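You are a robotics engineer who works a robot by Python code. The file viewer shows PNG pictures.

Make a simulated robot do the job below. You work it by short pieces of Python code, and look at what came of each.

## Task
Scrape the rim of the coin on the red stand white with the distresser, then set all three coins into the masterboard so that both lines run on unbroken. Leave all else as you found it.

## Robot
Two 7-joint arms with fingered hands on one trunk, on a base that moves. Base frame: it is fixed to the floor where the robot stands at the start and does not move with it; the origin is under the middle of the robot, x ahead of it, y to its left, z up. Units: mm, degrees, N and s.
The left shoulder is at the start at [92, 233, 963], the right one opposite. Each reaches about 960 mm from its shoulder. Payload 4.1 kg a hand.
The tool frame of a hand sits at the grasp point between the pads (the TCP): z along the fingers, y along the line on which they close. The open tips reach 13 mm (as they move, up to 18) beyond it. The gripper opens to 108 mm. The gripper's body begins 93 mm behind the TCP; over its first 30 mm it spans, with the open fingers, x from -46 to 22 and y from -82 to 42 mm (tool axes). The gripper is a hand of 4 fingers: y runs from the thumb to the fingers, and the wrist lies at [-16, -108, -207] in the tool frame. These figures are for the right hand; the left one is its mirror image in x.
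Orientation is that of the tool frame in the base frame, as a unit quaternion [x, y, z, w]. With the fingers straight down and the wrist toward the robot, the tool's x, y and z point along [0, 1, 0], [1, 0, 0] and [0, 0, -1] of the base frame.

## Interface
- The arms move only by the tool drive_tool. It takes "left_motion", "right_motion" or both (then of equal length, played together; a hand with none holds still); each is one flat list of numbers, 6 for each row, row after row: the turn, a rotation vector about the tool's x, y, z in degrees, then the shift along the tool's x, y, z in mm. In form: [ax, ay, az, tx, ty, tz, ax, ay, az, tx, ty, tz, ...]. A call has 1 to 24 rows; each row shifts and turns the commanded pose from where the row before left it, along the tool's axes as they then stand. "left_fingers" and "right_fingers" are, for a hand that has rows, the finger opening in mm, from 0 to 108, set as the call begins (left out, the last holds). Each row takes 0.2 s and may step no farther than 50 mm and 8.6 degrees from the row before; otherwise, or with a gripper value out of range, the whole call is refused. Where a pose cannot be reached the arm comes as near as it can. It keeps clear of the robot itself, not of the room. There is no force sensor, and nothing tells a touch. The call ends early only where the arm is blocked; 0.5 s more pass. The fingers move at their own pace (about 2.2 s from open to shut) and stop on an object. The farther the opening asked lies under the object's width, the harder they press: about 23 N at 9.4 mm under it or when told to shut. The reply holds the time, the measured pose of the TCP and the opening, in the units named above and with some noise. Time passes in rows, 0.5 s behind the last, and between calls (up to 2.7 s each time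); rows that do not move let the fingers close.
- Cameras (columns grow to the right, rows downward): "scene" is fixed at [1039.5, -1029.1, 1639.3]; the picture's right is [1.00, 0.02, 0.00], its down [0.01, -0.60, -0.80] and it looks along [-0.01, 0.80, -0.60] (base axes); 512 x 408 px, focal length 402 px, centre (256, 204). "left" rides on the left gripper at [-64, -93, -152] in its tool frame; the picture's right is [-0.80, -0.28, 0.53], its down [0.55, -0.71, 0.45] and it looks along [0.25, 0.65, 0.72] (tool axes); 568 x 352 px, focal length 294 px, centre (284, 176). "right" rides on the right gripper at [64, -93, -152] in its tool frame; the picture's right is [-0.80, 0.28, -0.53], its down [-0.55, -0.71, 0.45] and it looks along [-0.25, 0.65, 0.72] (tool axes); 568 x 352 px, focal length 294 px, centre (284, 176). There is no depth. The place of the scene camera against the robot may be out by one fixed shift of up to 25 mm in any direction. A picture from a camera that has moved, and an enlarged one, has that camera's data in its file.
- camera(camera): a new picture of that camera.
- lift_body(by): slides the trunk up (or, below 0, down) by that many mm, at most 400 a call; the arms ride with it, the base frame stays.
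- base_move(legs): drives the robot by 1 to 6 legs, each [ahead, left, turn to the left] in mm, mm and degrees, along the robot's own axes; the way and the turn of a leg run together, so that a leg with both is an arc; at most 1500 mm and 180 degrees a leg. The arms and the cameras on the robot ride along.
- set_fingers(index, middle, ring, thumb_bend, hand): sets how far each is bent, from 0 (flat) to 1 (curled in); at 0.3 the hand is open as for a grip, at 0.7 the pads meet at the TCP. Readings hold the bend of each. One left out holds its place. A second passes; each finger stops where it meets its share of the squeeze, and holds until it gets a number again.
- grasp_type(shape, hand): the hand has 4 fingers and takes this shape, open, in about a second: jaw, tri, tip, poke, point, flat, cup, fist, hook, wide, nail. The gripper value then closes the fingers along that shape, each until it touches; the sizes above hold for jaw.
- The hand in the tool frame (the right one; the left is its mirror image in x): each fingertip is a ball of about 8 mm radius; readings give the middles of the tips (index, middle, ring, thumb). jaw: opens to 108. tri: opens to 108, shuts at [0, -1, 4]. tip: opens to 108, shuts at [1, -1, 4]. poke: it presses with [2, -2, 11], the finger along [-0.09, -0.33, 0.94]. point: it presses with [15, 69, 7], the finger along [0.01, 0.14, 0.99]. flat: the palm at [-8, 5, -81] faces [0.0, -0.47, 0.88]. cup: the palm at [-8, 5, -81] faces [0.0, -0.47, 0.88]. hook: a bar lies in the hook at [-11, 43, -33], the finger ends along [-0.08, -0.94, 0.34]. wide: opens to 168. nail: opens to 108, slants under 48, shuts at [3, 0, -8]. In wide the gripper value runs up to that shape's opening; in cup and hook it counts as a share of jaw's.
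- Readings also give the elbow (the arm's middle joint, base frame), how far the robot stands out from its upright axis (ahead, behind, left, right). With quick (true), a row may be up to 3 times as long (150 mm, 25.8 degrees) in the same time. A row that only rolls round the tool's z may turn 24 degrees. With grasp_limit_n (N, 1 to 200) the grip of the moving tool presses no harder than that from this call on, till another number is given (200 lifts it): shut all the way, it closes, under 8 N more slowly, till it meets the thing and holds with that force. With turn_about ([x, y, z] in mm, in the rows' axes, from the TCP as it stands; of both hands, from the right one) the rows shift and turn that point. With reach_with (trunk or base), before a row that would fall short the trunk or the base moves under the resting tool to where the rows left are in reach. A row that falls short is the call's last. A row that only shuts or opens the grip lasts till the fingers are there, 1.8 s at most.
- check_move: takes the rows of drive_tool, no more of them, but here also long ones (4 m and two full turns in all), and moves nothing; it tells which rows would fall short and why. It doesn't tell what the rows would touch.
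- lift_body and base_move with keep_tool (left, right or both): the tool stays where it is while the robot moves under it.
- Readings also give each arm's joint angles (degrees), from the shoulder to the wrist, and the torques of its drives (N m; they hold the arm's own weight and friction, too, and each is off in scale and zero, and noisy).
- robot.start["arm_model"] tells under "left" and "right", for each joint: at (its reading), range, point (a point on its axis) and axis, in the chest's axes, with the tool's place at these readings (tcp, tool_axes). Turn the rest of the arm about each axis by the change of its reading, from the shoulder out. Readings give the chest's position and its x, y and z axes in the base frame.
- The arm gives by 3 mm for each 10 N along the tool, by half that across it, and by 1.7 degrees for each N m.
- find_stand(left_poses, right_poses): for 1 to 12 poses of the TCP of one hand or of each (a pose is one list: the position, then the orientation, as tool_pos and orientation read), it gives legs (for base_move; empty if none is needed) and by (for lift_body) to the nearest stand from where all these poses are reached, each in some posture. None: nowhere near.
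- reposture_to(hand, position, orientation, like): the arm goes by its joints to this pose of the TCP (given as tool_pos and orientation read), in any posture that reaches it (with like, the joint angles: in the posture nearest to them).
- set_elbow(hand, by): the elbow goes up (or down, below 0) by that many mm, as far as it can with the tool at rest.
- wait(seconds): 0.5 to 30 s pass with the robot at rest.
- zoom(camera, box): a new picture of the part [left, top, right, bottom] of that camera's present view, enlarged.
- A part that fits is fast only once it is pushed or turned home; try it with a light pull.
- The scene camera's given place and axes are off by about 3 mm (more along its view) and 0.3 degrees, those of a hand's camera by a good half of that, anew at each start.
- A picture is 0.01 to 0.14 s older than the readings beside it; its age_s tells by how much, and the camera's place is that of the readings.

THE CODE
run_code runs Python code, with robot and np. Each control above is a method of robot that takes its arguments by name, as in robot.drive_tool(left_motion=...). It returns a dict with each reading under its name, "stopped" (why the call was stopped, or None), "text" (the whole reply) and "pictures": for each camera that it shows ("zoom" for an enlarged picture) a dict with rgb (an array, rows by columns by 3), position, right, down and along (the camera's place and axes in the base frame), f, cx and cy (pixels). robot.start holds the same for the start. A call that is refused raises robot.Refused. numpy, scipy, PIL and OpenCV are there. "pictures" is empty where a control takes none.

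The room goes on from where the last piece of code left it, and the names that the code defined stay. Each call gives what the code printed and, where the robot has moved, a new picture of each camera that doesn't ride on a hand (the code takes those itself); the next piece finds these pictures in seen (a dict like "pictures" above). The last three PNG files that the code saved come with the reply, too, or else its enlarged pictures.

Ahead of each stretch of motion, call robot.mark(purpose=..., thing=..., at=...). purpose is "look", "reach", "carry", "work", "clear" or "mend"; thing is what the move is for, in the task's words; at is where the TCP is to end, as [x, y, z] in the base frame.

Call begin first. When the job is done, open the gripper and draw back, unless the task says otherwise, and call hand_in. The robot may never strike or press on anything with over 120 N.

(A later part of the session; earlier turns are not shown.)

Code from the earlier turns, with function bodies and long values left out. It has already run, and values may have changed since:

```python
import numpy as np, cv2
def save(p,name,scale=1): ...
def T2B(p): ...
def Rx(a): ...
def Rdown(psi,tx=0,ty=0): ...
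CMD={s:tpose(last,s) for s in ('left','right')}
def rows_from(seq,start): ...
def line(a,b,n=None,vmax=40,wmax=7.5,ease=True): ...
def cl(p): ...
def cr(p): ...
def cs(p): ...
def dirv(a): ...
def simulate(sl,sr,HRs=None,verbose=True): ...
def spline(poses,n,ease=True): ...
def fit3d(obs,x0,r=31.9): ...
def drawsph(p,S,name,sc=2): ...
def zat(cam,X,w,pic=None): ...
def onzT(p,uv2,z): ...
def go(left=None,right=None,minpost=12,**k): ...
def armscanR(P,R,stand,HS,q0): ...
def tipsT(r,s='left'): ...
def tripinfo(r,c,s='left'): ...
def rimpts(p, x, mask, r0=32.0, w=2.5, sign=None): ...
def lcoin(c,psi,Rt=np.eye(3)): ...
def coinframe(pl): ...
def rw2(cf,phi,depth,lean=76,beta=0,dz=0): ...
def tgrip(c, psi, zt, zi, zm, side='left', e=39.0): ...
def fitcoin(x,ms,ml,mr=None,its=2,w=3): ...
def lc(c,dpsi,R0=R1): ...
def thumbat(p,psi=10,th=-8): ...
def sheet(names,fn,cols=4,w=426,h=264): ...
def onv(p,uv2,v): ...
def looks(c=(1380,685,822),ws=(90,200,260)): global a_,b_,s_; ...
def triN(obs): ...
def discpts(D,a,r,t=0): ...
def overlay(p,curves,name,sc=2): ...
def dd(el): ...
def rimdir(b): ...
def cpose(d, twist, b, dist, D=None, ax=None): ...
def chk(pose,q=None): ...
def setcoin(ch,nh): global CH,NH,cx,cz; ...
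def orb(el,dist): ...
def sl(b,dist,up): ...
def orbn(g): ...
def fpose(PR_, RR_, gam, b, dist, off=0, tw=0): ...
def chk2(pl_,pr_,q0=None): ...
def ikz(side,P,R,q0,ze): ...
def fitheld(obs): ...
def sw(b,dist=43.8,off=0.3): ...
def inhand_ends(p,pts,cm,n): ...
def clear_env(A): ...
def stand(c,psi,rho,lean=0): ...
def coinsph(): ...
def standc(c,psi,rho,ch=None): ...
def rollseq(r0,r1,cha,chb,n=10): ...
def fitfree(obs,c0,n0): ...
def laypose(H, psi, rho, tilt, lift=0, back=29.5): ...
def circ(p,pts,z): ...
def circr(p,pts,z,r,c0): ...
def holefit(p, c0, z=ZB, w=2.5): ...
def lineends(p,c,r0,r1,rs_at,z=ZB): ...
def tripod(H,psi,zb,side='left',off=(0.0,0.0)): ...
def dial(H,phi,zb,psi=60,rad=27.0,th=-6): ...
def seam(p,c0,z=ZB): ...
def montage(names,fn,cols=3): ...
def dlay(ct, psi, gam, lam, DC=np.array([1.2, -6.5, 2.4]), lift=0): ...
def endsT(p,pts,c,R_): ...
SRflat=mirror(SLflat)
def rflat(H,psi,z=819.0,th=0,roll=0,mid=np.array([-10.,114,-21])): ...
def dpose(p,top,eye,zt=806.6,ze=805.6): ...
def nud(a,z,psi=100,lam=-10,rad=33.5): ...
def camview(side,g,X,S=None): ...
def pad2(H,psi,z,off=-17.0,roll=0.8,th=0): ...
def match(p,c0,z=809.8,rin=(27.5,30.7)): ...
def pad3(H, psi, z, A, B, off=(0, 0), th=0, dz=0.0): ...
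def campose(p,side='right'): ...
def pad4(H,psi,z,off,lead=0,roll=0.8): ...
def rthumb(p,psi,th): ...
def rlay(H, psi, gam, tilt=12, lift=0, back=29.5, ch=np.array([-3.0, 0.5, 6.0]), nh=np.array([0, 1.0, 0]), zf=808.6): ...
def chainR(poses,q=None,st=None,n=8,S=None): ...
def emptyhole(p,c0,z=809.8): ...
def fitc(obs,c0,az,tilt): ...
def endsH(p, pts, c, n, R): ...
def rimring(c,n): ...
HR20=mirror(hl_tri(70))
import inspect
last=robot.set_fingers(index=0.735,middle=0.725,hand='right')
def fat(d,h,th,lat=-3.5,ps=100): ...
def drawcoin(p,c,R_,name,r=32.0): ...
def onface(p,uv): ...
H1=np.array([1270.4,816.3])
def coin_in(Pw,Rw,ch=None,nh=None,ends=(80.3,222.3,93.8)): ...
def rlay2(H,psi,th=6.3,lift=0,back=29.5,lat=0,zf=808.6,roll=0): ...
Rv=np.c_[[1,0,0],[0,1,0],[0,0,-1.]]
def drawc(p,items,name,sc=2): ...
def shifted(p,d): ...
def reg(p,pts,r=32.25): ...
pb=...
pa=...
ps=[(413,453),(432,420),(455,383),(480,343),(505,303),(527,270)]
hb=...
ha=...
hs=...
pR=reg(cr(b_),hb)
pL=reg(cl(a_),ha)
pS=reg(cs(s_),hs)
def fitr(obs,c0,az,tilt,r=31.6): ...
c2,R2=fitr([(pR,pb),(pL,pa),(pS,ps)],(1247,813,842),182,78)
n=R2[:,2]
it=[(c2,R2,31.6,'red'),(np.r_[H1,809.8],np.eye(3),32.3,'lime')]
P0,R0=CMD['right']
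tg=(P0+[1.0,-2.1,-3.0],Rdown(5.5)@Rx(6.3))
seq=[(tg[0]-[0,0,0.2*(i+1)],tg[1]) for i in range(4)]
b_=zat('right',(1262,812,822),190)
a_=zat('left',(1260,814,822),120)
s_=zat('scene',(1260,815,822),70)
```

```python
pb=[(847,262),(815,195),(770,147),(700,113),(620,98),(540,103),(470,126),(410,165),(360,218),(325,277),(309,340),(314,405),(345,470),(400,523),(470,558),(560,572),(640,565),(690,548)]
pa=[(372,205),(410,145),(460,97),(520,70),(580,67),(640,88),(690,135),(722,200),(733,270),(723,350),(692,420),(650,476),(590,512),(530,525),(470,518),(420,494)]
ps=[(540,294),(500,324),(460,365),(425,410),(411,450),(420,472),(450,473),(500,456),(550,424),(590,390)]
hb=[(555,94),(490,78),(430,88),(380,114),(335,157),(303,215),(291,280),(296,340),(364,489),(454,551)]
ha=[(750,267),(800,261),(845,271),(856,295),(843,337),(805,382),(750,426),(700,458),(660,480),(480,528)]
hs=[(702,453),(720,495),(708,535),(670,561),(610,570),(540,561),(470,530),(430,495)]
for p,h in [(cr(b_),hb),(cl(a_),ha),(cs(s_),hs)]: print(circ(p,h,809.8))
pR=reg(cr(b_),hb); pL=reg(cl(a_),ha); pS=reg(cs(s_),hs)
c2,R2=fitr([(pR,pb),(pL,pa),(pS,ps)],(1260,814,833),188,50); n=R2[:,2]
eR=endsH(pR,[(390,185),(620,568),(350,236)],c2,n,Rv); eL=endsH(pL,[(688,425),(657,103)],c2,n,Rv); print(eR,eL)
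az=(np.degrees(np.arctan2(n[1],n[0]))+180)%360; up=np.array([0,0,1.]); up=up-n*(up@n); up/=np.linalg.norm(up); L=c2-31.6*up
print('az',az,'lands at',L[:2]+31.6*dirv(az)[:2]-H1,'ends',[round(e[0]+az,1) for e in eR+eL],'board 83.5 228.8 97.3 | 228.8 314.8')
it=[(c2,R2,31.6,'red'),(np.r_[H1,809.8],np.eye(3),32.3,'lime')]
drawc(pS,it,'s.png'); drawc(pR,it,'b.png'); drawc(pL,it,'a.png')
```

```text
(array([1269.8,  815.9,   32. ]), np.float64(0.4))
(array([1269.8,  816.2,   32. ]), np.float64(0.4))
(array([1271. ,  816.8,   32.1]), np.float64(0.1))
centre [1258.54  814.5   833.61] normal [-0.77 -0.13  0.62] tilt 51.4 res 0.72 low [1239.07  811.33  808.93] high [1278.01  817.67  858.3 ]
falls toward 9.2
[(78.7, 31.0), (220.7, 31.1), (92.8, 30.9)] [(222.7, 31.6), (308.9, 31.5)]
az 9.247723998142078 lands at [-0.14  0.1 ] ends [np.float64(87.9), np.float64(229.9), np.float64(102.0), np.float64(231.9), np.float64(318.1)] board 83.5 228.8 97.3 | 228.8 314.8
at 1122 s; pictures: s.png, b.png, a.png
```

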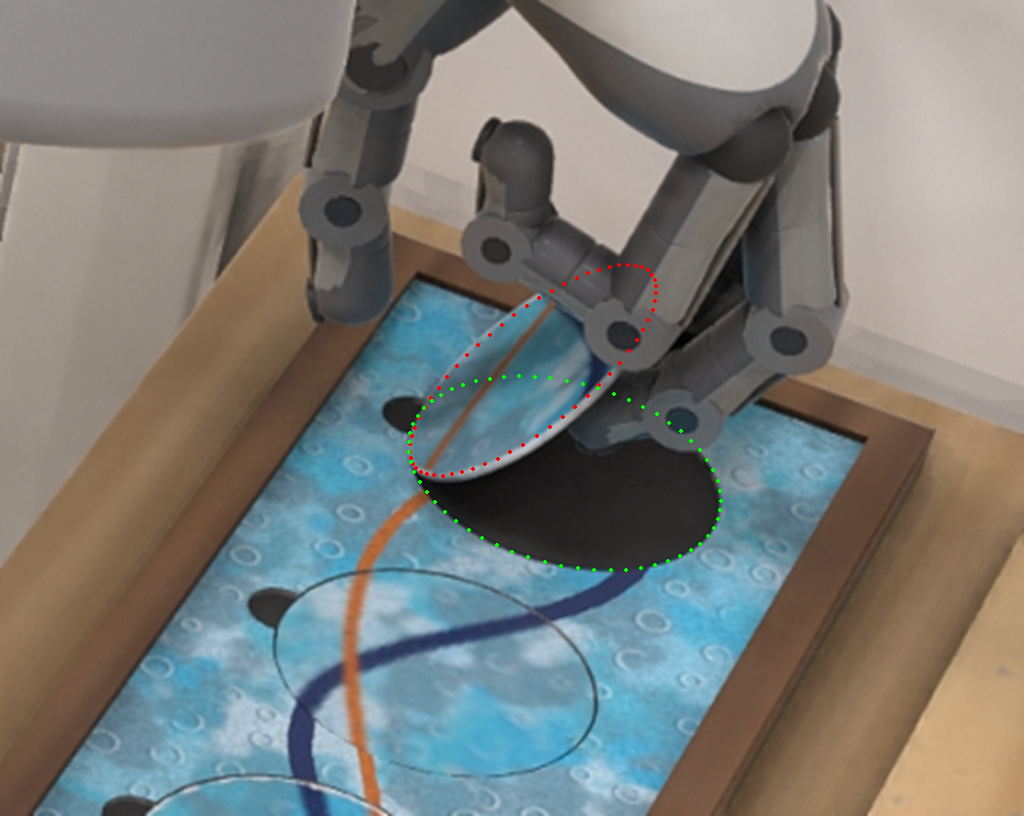

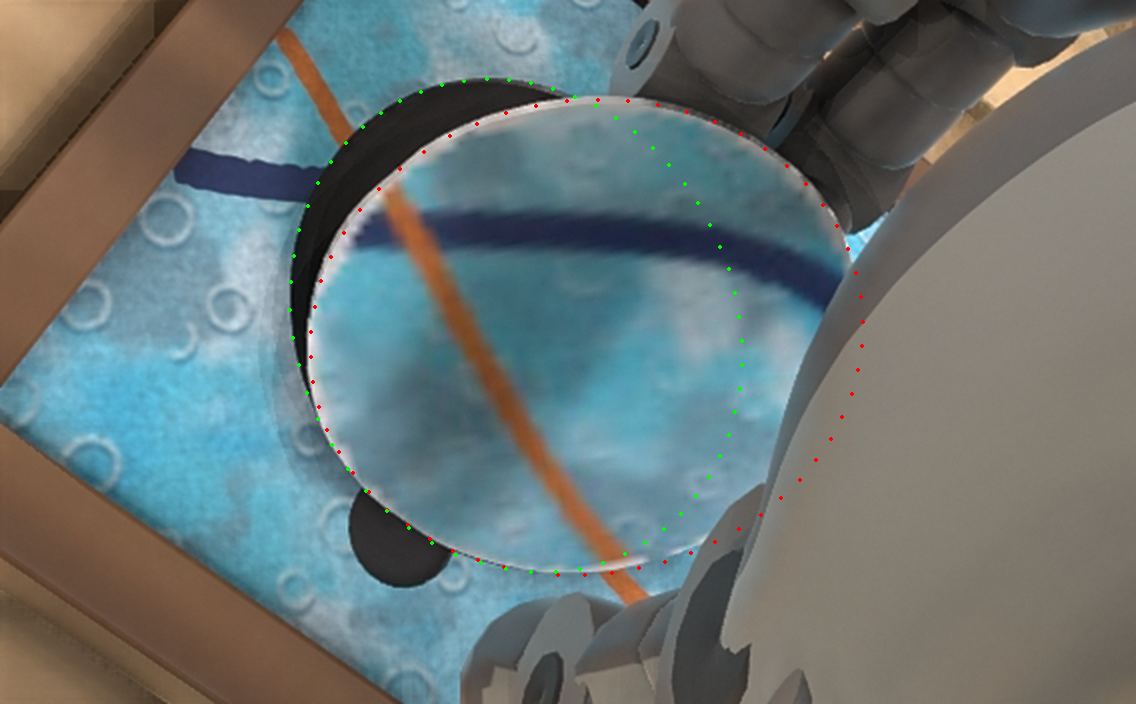

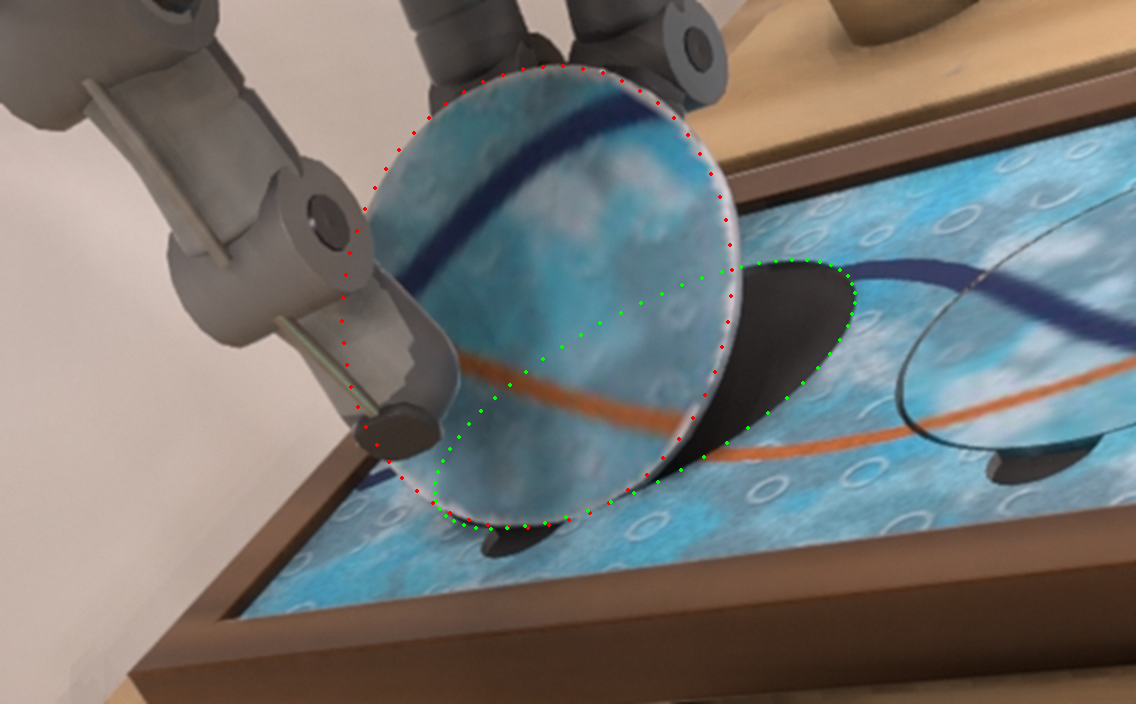

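```python
P0,R0=CMD['right']; yh=dirv(5.5); xh=dirv(95.5)
seq=[(P0+a*yh+l*xh-[0,0,d],R0) for a,d,l in [(0,1.5,-0.2),(0,3.5,-0.5),(0,5.5,-0.9),(0.5,7.3,-1.3),(1.5,8.4,-1.6),(3,8.8,-1.8),(5.5,9,-1.8),(8,9,-1.8),(10.5,9,-1.8),(12,8.7,-1.8)]]
robot.mark(purpose='carry',thing='coin from the middle stand',at=list(T2B(seq[-1][0])))
r=go(right=seq,rf=100,quiet=True)
b_=zat('right',(1270,816,812),190); a_=zat('left',(1270,816,812),120); s_=zat('scene',(1270,816,815),70)
save(s_,'s.png',2); save(b_,'b.png',2); save(a_,'a.png',2); print(campose(b_),last['right_fingertips']); print(tipsT(last,'right'))
```

```text
least gap hands 69.0 right to wall/poster 33.0 268.0 right elbow z 1160.0
right err [ 0.6   0.5  -2.49] [-0.6  -0.15 -0.24]
(array([1261.99,  806.71,  837.29]), array([[-0.1 ,  0.99, -0.11],
       [ 1.  ,  0.1 , -0.02],
       [-0.01, -0.11, -0.99]])) [[9.7, 58.2, 4.5], [-8.2, 58.1, 3.7], [-27.6, -8.3, -59.9], [-6.6, -57.2, 3.0]]
[[1317.85  821.45  825.03]
 [1319.47  803.63  826.03]
 [1262.29  779.64  896.64]
 [1205.25  794.86  839.17]]
at 1124 s; pictures: scene, s.png, b.png, a.png
```

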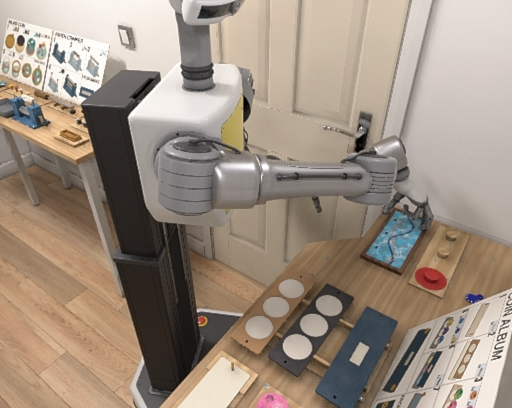

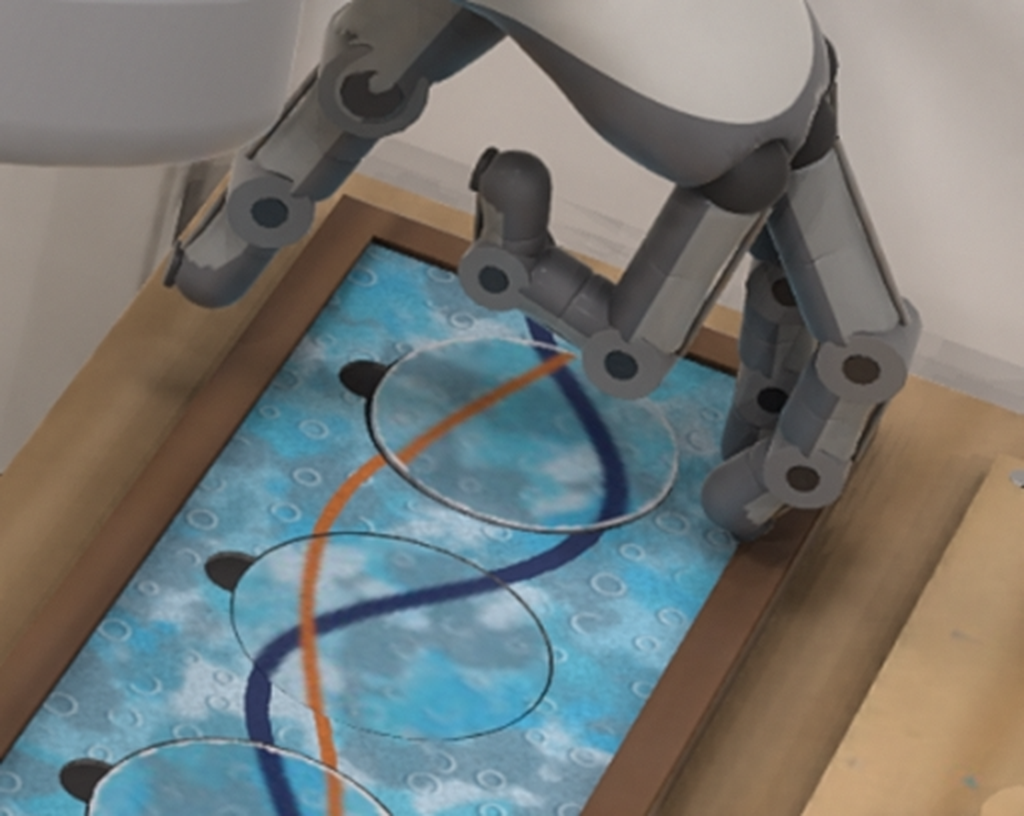

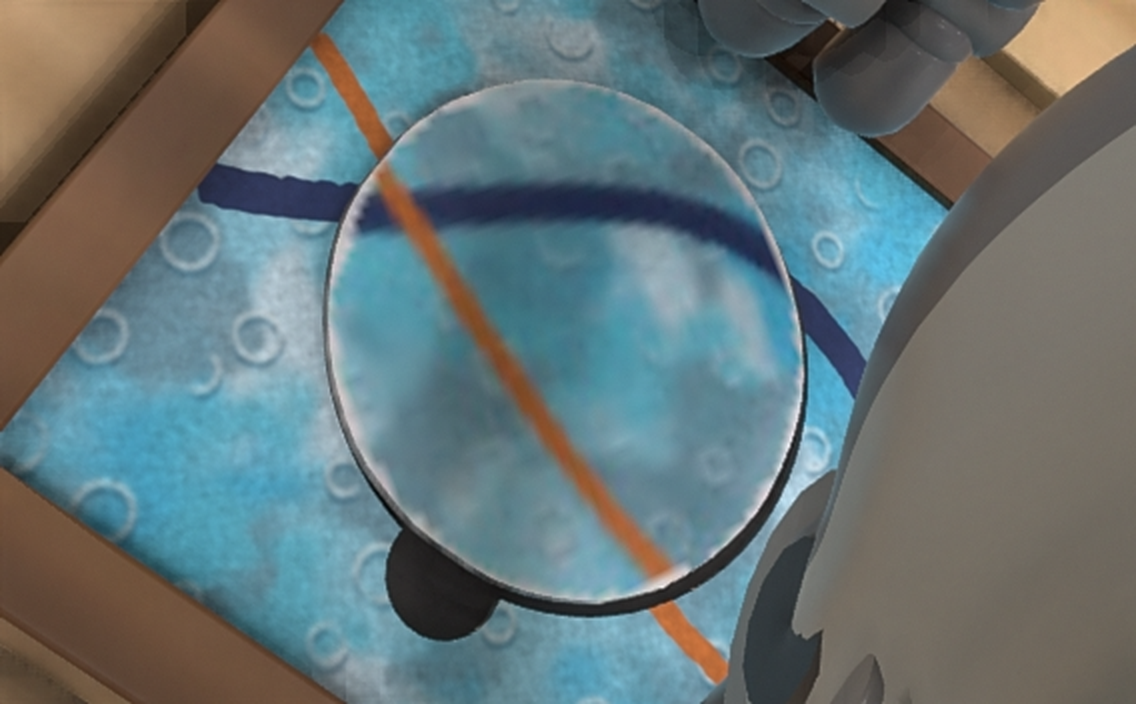

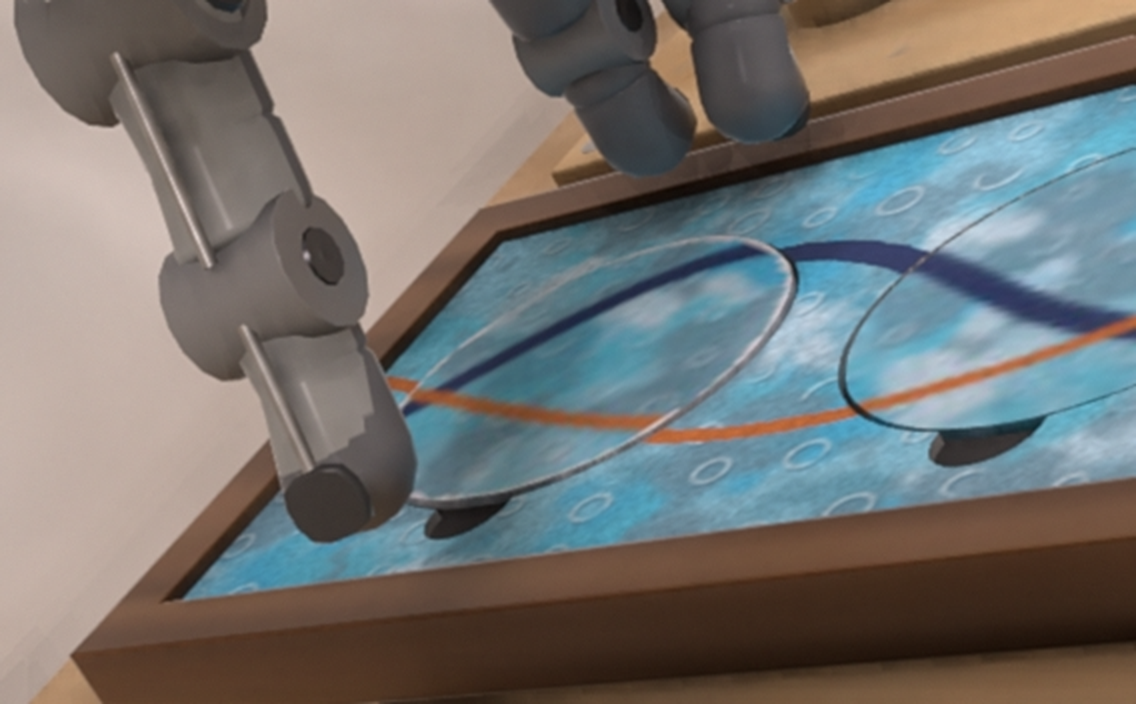

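```python
pb=[(550,81),(480,92),(420,126),(375,175),(343,240),(329,320),(338,400),(368,470),(420,535),(490,580),(580,602),(660,588),(730,543),(780,472),(803,390),(795,290),(765,210),(710,140),(630,94)]
pa=[(412,398),(450,360),(520,305),(600,262),(680,238),(740,237),(780,254),(791,278),(775,318),(735,364),(670,417),(590,463),(510,488),(440,497)]
ps=[(480,338),(420,348),(383,374),(374,410),(392,455),(440,492),(510,520),(580,526),(640,511),(673,478),(675,445),(655,408)]
hb=[(326,360),(345,440),(380,501),(405,530),(502,599),(560,615),(620,615),(680,595),(740,553),(785,485),(804,420)]
ha=[(798,272),(785,315),(745,362),(690,410),(620,452),(550,484),(515,496),(430,506),(410,503)]
hs=[(372,392),(366,415),(378,448),(420,487),(480,518),(550,533),(610,530),(655,508)]
for p,h in [(cr(b_),hb),(cl(a_),ha),(cs(s_),hs)]: print(circr(p,h,809.8,32.25,H1))
pR=reg(cr(b_),hb); pL=shifted(cl(a_),[0.6,0.1,0]); pS=shifted(cs(s_),[-0.5,-0.5,0])
c2,R2=fitr([(pR,pb),(pL,pa),(pS,ps)],(1271,817,810.5),220,1.5); n=R2[:,2]
for z in (809.8,810.5,811.3): print(z,circ(pR,pb,z),circ(pL,pa,z),circ(pS,ps,z))
it=[(c2,R2,31.6,'red'),(np.r_[H1,809.8],np.eye(3),32.3,'lime')]
def azs(p,pts,c,z): return [round(float(np.degrees(np.arctan2(*(onzT(p,q,z)[:2]-np.array(c)[:2])[::-1]))%360),1) for q in pts]
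print('coin',azs(pR,[(383,170),(352,217),(667,580),(780,256)],c2,c2[2]),'board',azs(pR,[(385,153),(349,202),(660,605),(795,297)],H1,809.8))
drawc(pS,it,'s.png'); drawc(pR,it,'b.png'); drawc(pL,it,'a.png')
```

```text
(array([1273.7,  814.8]), np.float64(0.2))
(array([1270.2,  816.6]), np.float64(0.5))
(array([1271.2,  817. ]), np.float64(0.4))
centre [1270.92  817.15  810.86] normal [-0.02 -0.01  1.  ] tilt 1.3 res 0.98 low [1242.35  803.68  810.15] high [1299.5   830.63  811.57]
falls toward 25.4
809.8 (array([1271.9,  816.9,   32.1]), np.float64(0.9)) (array([1273.2,  818.9,   32.7]), np.float64(2.0)) (array([1270.5,  818.4,   31.6]), np.float64(0.3))
810.5 (array([1271.5,  817.1,   32. ]), np.float64(0.9)) (array([1271.8,  817.7,   32.6]), np.float64(2.0)) (array([1270.6,  817.4,   31.6]), np.float64(0.3))
811.3 (array([1271.1,  817.4,   31.9]), np.float64(0.9)) (array([1270.3,  816.3,   32.4]), np.float64(2.0)) (array([1270.8,  816.4,   31.5]), np.float64(0.3))
coin [88.4, 101.5, 231.3, 324.6] board [83.2, 96.9, 228.6, 316.4]
at 1124 s; pictures: s.png, b.png, a.png
```

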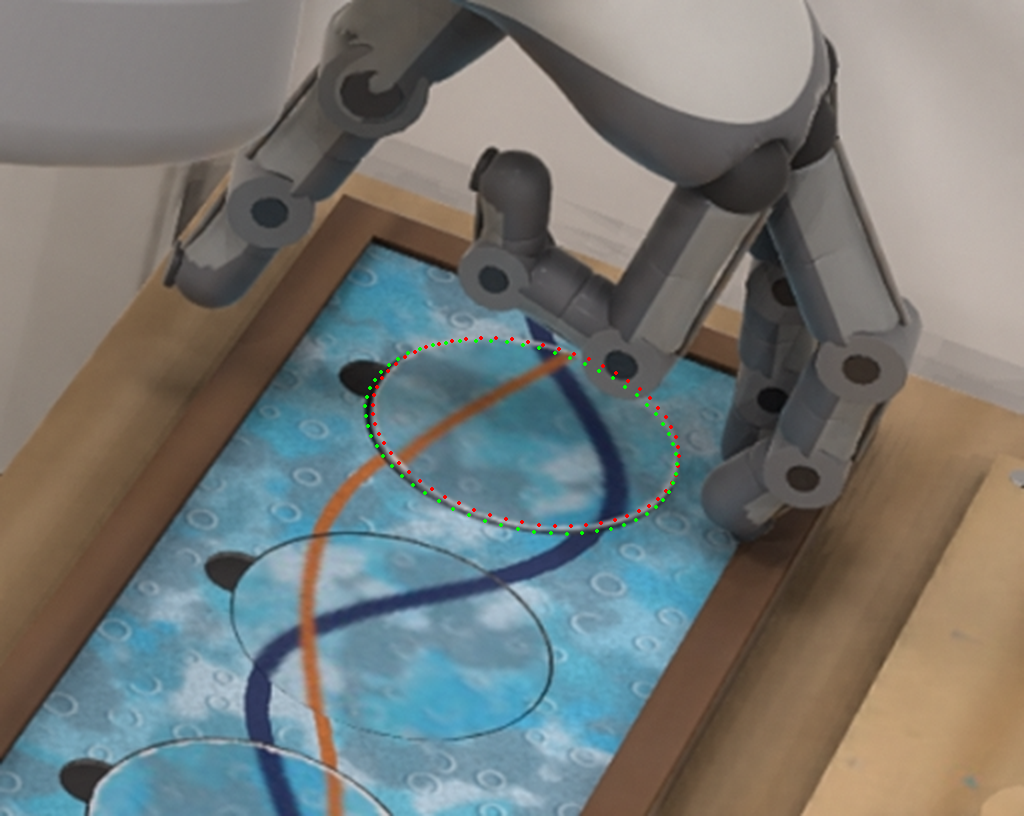

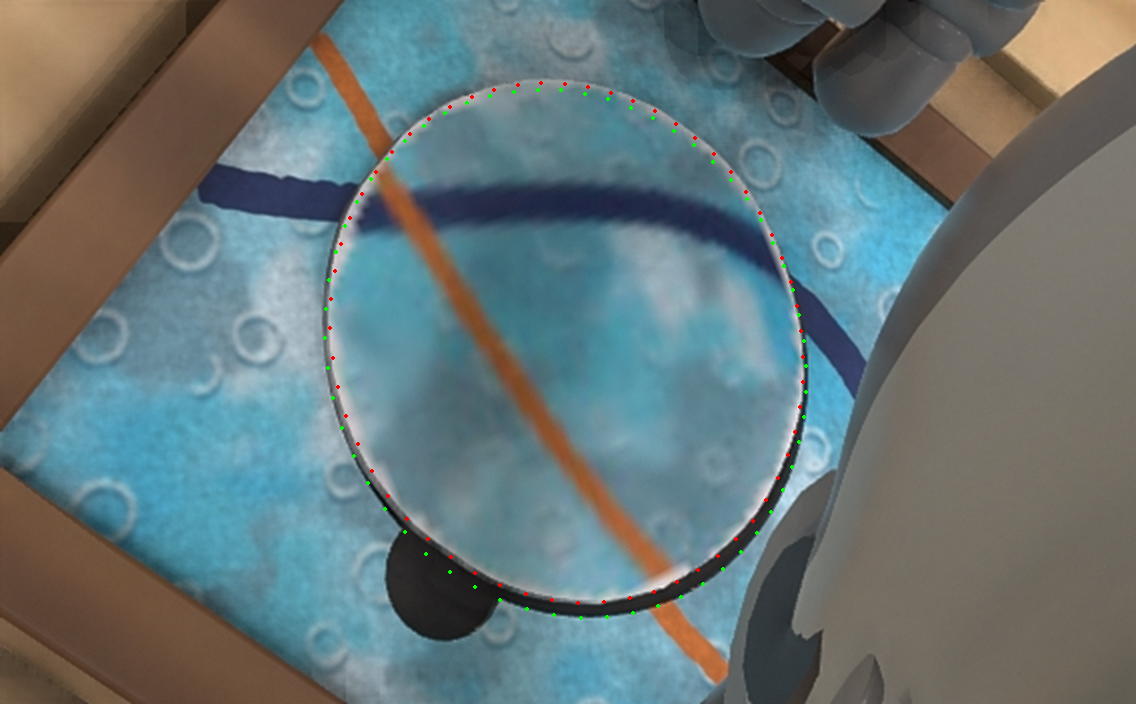

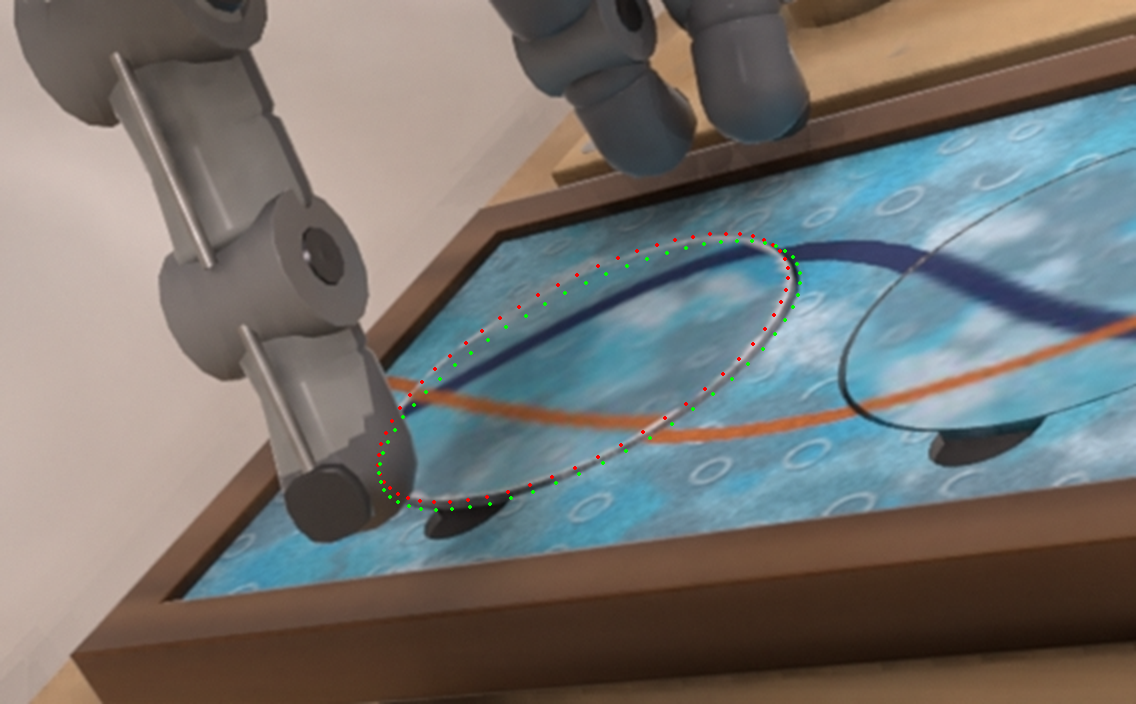

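```python
np.set_printoptions(linewidth=200)
print(SRflat[SRflat[:,2]>-60].round(1))
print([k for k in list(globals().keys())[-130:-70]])
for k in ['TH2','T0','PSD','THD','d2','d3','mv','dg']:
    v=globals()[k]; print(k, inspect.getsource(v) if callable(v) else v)
```

```text
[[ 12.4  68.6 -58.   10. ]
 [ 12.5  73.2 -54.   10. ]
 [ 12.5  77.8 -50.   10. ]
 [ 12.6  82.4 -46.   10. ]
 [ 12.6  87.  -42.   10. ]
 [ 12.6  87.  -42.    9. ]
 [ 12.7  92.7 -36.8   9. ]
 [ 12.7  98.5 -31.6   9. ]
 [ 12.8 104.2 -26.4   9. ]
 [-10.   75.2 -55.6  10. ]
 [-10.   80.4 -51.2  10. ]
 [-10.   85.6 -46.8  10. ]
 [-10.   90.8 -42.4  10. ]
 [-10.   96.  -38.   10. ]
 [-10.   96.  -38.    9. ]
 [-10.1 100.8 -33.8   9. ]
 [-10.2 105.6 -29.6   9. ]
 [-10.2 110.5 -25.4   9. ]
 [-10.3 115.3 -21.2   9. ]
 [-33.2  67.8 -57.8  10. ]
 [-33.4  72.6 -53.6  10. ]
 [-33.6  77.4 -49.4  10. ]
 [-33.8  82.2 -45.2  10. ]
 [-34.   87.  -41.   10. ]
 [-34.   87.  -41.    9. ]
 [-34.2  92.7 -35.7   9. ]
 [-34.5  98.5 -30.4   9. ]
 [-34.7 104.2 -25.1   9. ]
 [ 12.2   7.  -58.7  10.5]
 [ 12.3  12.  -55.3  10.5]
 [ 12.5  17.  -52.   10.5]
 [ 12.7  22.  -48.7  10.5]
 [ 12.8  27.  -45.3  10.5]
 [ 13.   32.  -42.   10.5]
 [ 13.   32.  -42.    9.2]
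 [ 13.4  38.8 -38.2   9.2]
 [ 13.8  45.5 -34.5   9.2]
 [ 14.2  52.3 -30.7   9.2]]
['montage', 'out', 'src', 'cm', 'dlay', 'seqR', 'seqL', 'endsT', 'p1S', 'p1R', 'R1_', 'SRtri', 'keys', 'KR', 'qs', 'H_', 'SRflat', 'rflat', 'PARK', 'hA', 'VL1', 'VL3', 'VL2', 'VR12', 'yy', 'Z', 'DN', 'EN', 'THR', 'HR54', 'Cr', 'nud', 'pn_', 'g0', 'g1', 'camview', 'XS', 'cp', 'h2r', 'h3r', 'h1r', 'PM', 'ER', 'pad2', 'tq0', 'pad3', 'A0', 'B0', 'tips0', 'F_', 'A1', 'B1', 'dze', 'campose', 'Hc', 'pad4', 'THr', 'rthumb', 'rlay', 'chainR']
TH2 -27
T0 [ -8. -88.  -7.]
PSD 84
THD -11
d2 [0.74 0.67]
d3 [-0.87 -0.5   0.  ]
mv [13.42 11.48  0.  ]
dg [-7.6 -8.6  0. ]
at 1124 s; pictures: none, as the robot has not moved
```

```python
THr=np.array([-8.3,-75,-4.3])
def tp_(az,z,r=26,th=-13,psi=5.5): return rthumb(np.r_[H1+r*dirv(az)[:2],z],psi,th)
pre=tp_(324,825); print(pre[0])
mid=((CMD['right'][0]+pre[0])/2+[-10,0,14],Rdown(5.5)@Rx(-4))
seq=spline([CMD['right'],mid,pre],8)
ft=np.array(last['right_fingertips']); ft[3]=THr
for p in seq: print((p[0]+ft[[0,1,3]]@p[1].T).round(0).ravel())
o=simulate([CMD['left']],seq,HR20)
print(robot.check_move(right_motion=rows_from(seq,CMD['right']))['text'][:200])
```

```text
[1364.34  816.38  837.68]
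[1325.  822.  834. 1326.  805.  835. 1195.  792.  853.]
[1336.  824.  841. 1337.  806.  842. 1205.  793.  854.]
[1349.  825.  848. 1351.  808.  849. 1218.  795.  853.]
[1365.  827.  852. 1366.  809.  853. 1234.  796.  850.]
[1381.  829.  853. 1383.  811.  854. 1250.  798.  845.]
[1397.  830.  852. 1398.  812.  853. 1266.  799.  838.]
[1411.  831.  849. 1412.  813.  850. 1281.  800.  831.]
[1421.  832.  846. 1422.  814.  847. 1291.  801.  825.]
hands, Lwall, Lposter, Rwall, Rposter, eL, eR, Lelbow v,z, Relbow z, q6L, q6R
[[  78  103  415   33  269    0    0  756  951 1162  -78  -80]
 [  79  103  415   33  271    0    0  756  951 1164  -78  -80]
 [  78  103  415   32  273    0    0  756  951 1165  -78  -80]
 [  76  103  415   31  274    0    0  756  951 1164  -78  -80]
 [  76  103  415   30  274    0    0  756  951 1160  -78  -79]
 [  75  103  415   29  274    0    0  756  951 1154  -78  -78]
 [  74  103  415   29  274    0    0  756  951 1147  -78  -76]
 [  73  103  415   28  274    0    0  756  951 1141  -78  -75]]
every row is in reach
right fingertips at the last pose, as now bent (base frame): [[1644.0, -118.0, 845.0], [1634.0, -135.0, 846.0], [1557.0, -112.0, 893.0], [1537.0, -78.0, 821.0]]
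at 1124 s; pictures: scene
```

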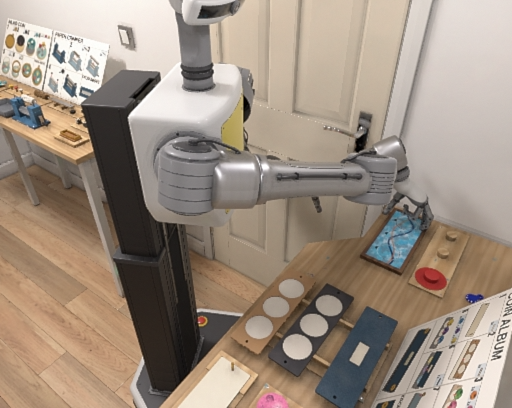

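```python
pre=tp_(324,825,th=-12)
seq=spline([CMD['right'],mid,pre],8)
robot.mark(purpose='reach',thing='coin in the last hole',at=list(T2B(pre[0])))
last=robot.set_fingers(thumb_bend=0.1,hand='right')
r=go(right=seq,quiet=True)
a_=zat('left',(1275,812,815),120); s_=zat('scene',(1275,812,818),70); b_=robot.camera(camera='right')['pictures']['right']
save(s_,'s.png',2); save(b_,'b.png',2); save(a_,'a.png',2); print(campose(b_),last['right_fingertips']); print(tipsT(last,'right'))
```

```text
least gap hands 76.0 right to wall/poster 28.0 269.0 right elbow z 1141.0
right err [ 1.63  2.79 -0.59] [-0.43 -0.15 -0.29]
(array([1366.44,  817.92,  835.69]), array([[-0.09,  0.97,  0.21],
       [ 1.  ,  0.1 ,  0.01],
       [-0.01,  0.21, -0.98]])) [[9.7, 58.2, 4.5], [-8.2, 58.1, 3.7], [-27.6, -8.3, -59.9], [-9.0, -77.0, -5.6]]
[[1422.9   834.17  843.54]
 [1424.27  816.32  844.44]
 [1348.05  790.26  892.84]
 [1290.86  803.19  825.19]]
at 1127 s; pictures: scene, s.png, b.png, a.png
```

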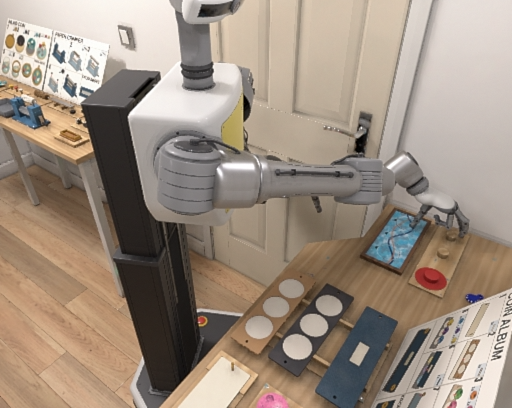

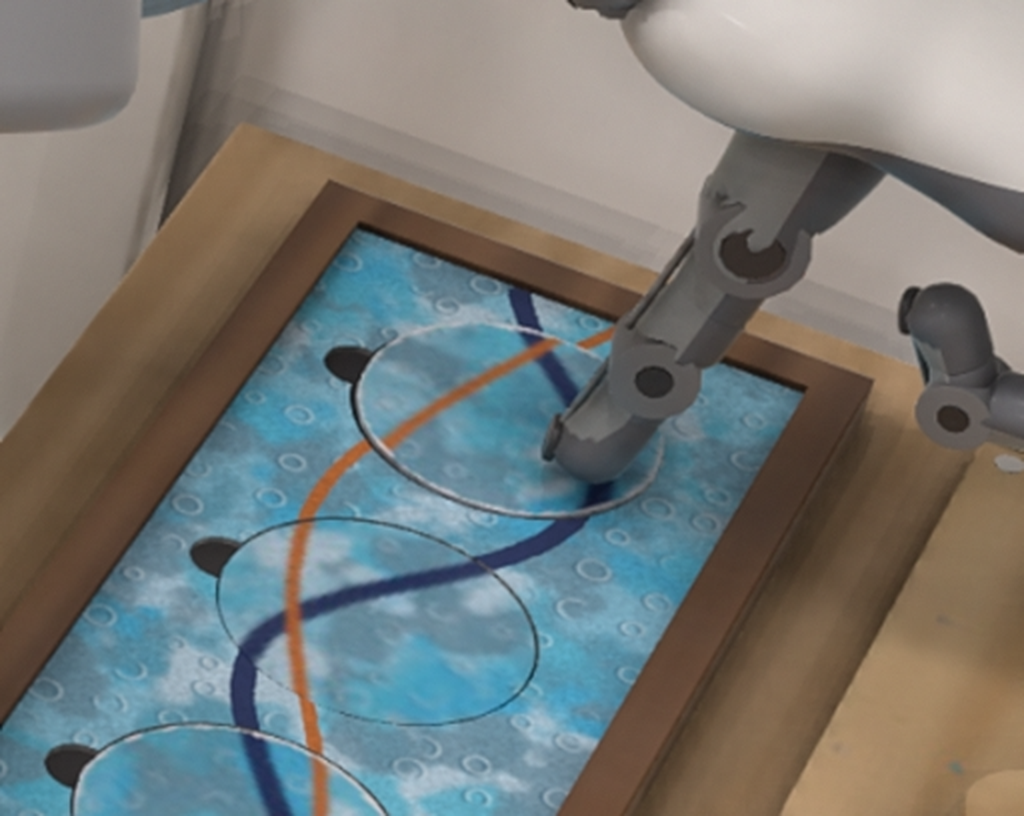

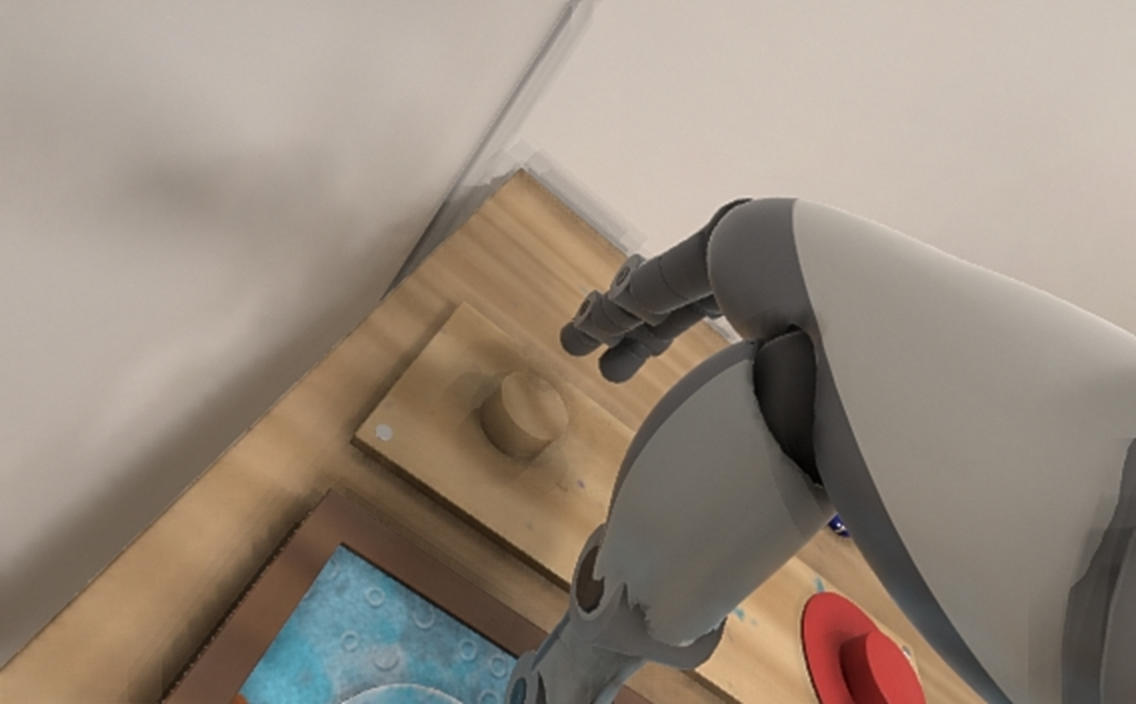

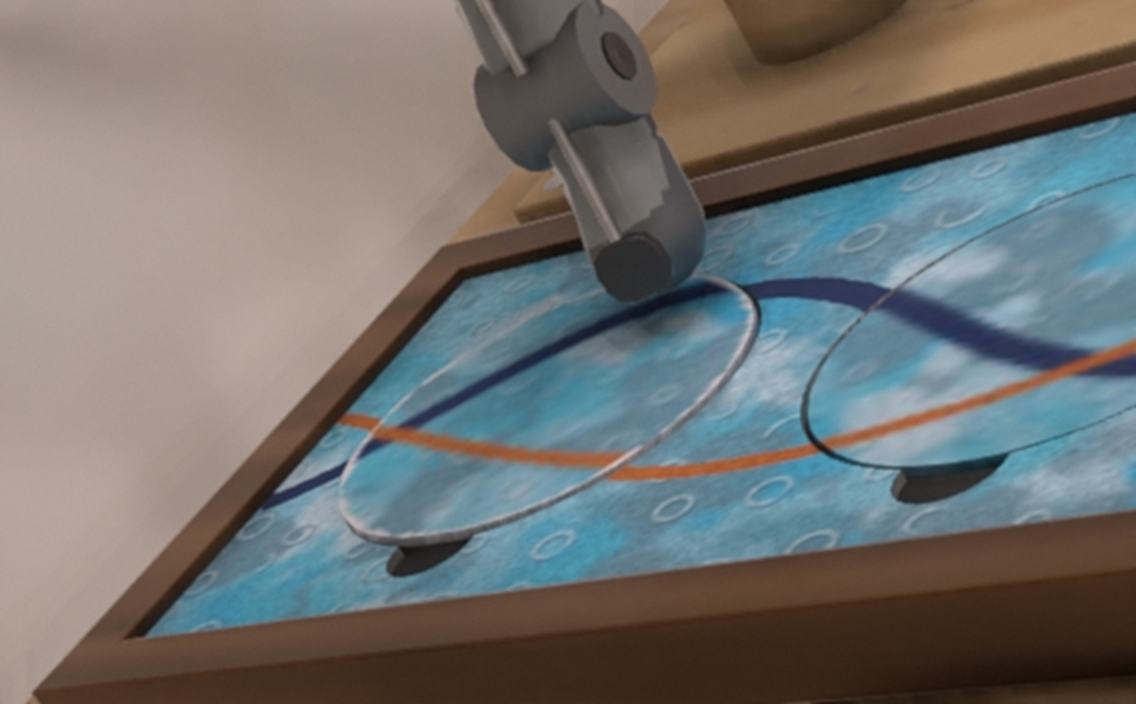

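```python
pL=shifted(cl(a_),[0.6,0.1,0]); pS=shifted(cs(s_),[-0.5,-0.5,0])
X,e=triN([(pS,(594,444)),(pL,(652,243))]); print(X,e, np.linalg.norm(X[:2]-H1), np.degrees(np.arctan2(*(X[:2]-H1)[::-1]))%360)
drawsph(pS,[np.r_[X,8]],'s.png'); drawsph(pL,[np.r_[X,8]],'a.png')
```

```text
[1291.    802.97  821.99] [np.float64(0.5), np.float64(0.5)] 24.540559674514128 327.09363178264965
at 1127 s; pictures: s.png, a.png
```

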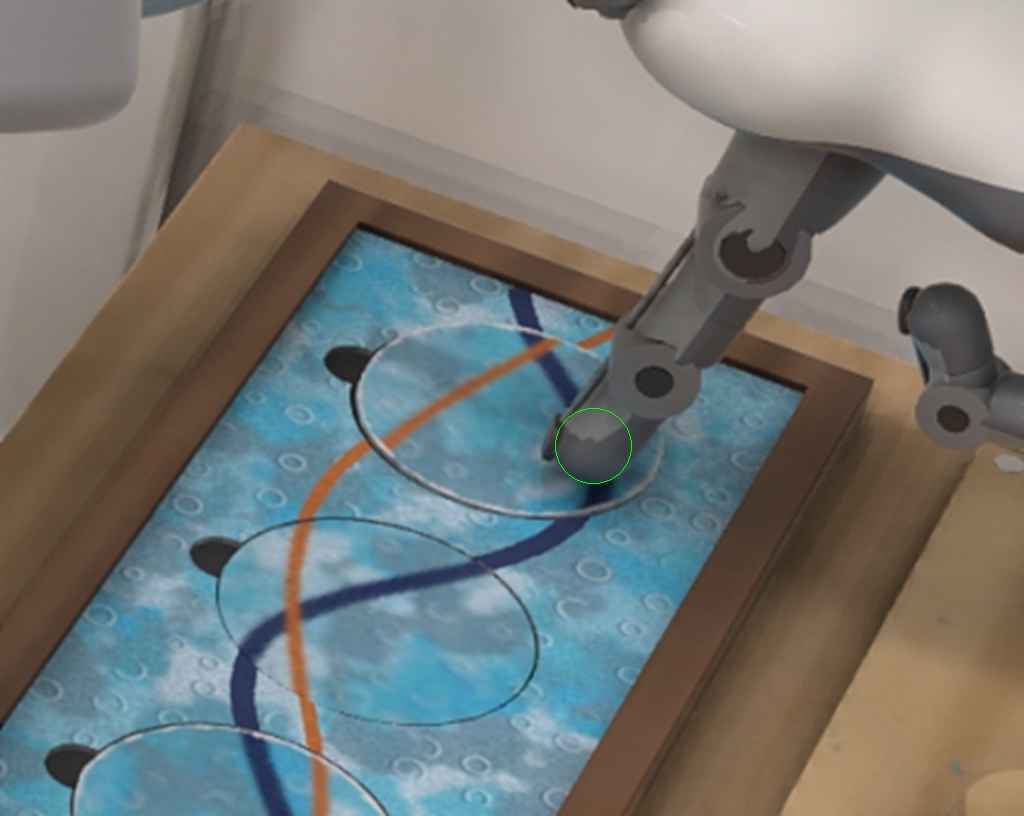

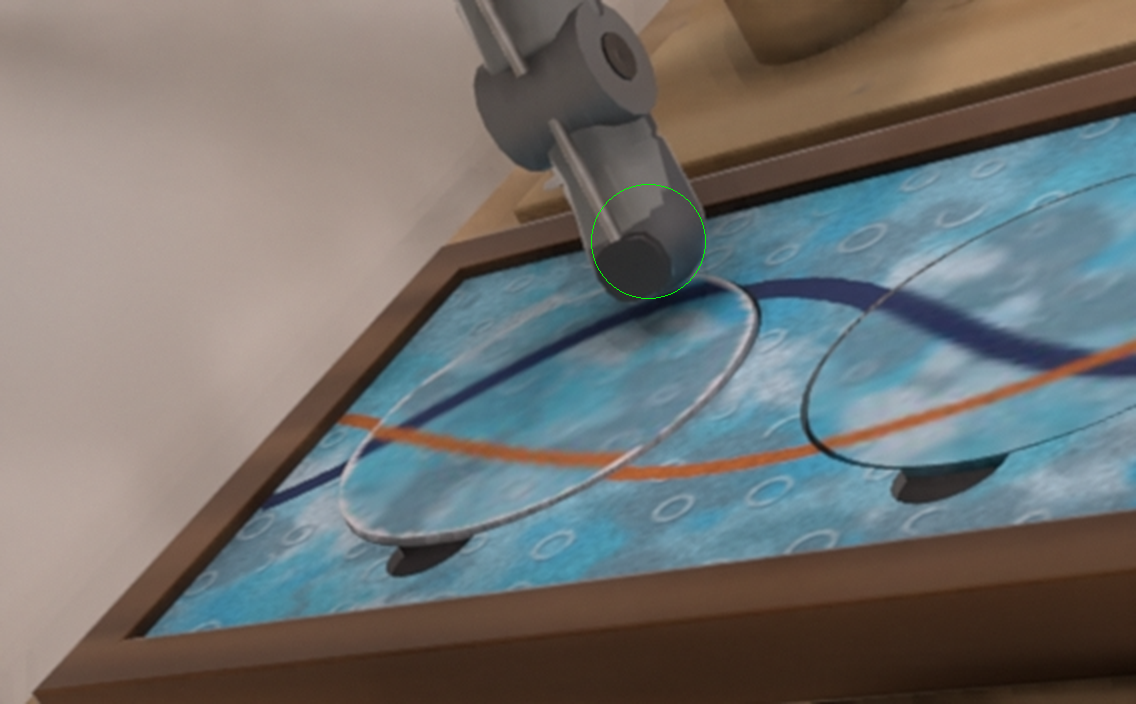

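```python
P0,R0=CMD['right']
pr=P0+[0.3,-1.5,-5.8]
seq=line(CMD['right'],(pr,R0),3)+[(pr+s*dirv(224),R0) for s in (0.7,1.7,2.8,3.9,5,6)]
robot.mark(purpose='work',thing='coin in the last hole',at=list(T2B(seq[-1][0])))
r=go(right=seq,quiet=True)
a_=zat('left',(1275,812,815),120); s_=zat('scene',(1275,812,818),70)
save(s_,'s.png',2); save(a_,'a.png',2); print(last['right_fingertips']); print(tipsT(last,'right'))
```

```text
least gap hands 68.0 right to wall/poster 29.0 267.0 right elbow z 1135.0
right err [ 0.4   3.03 -0.29] [-0.42 -0.16 -0.38]
[[9.7, 58.2, 4.5], [-8.2, 58.1, 3.7], [-27.6, -8.3, -59.9], [-10.3, -78.7, -5.9]]
[[1417.68  828.64  838.04]
 [1419.01  810.79  838.94]
 [1342.75  784.85  887.33]
 [1283.99  796.45  819.62]]
at 1130 s; pictures: scene, s.png, a.png
```

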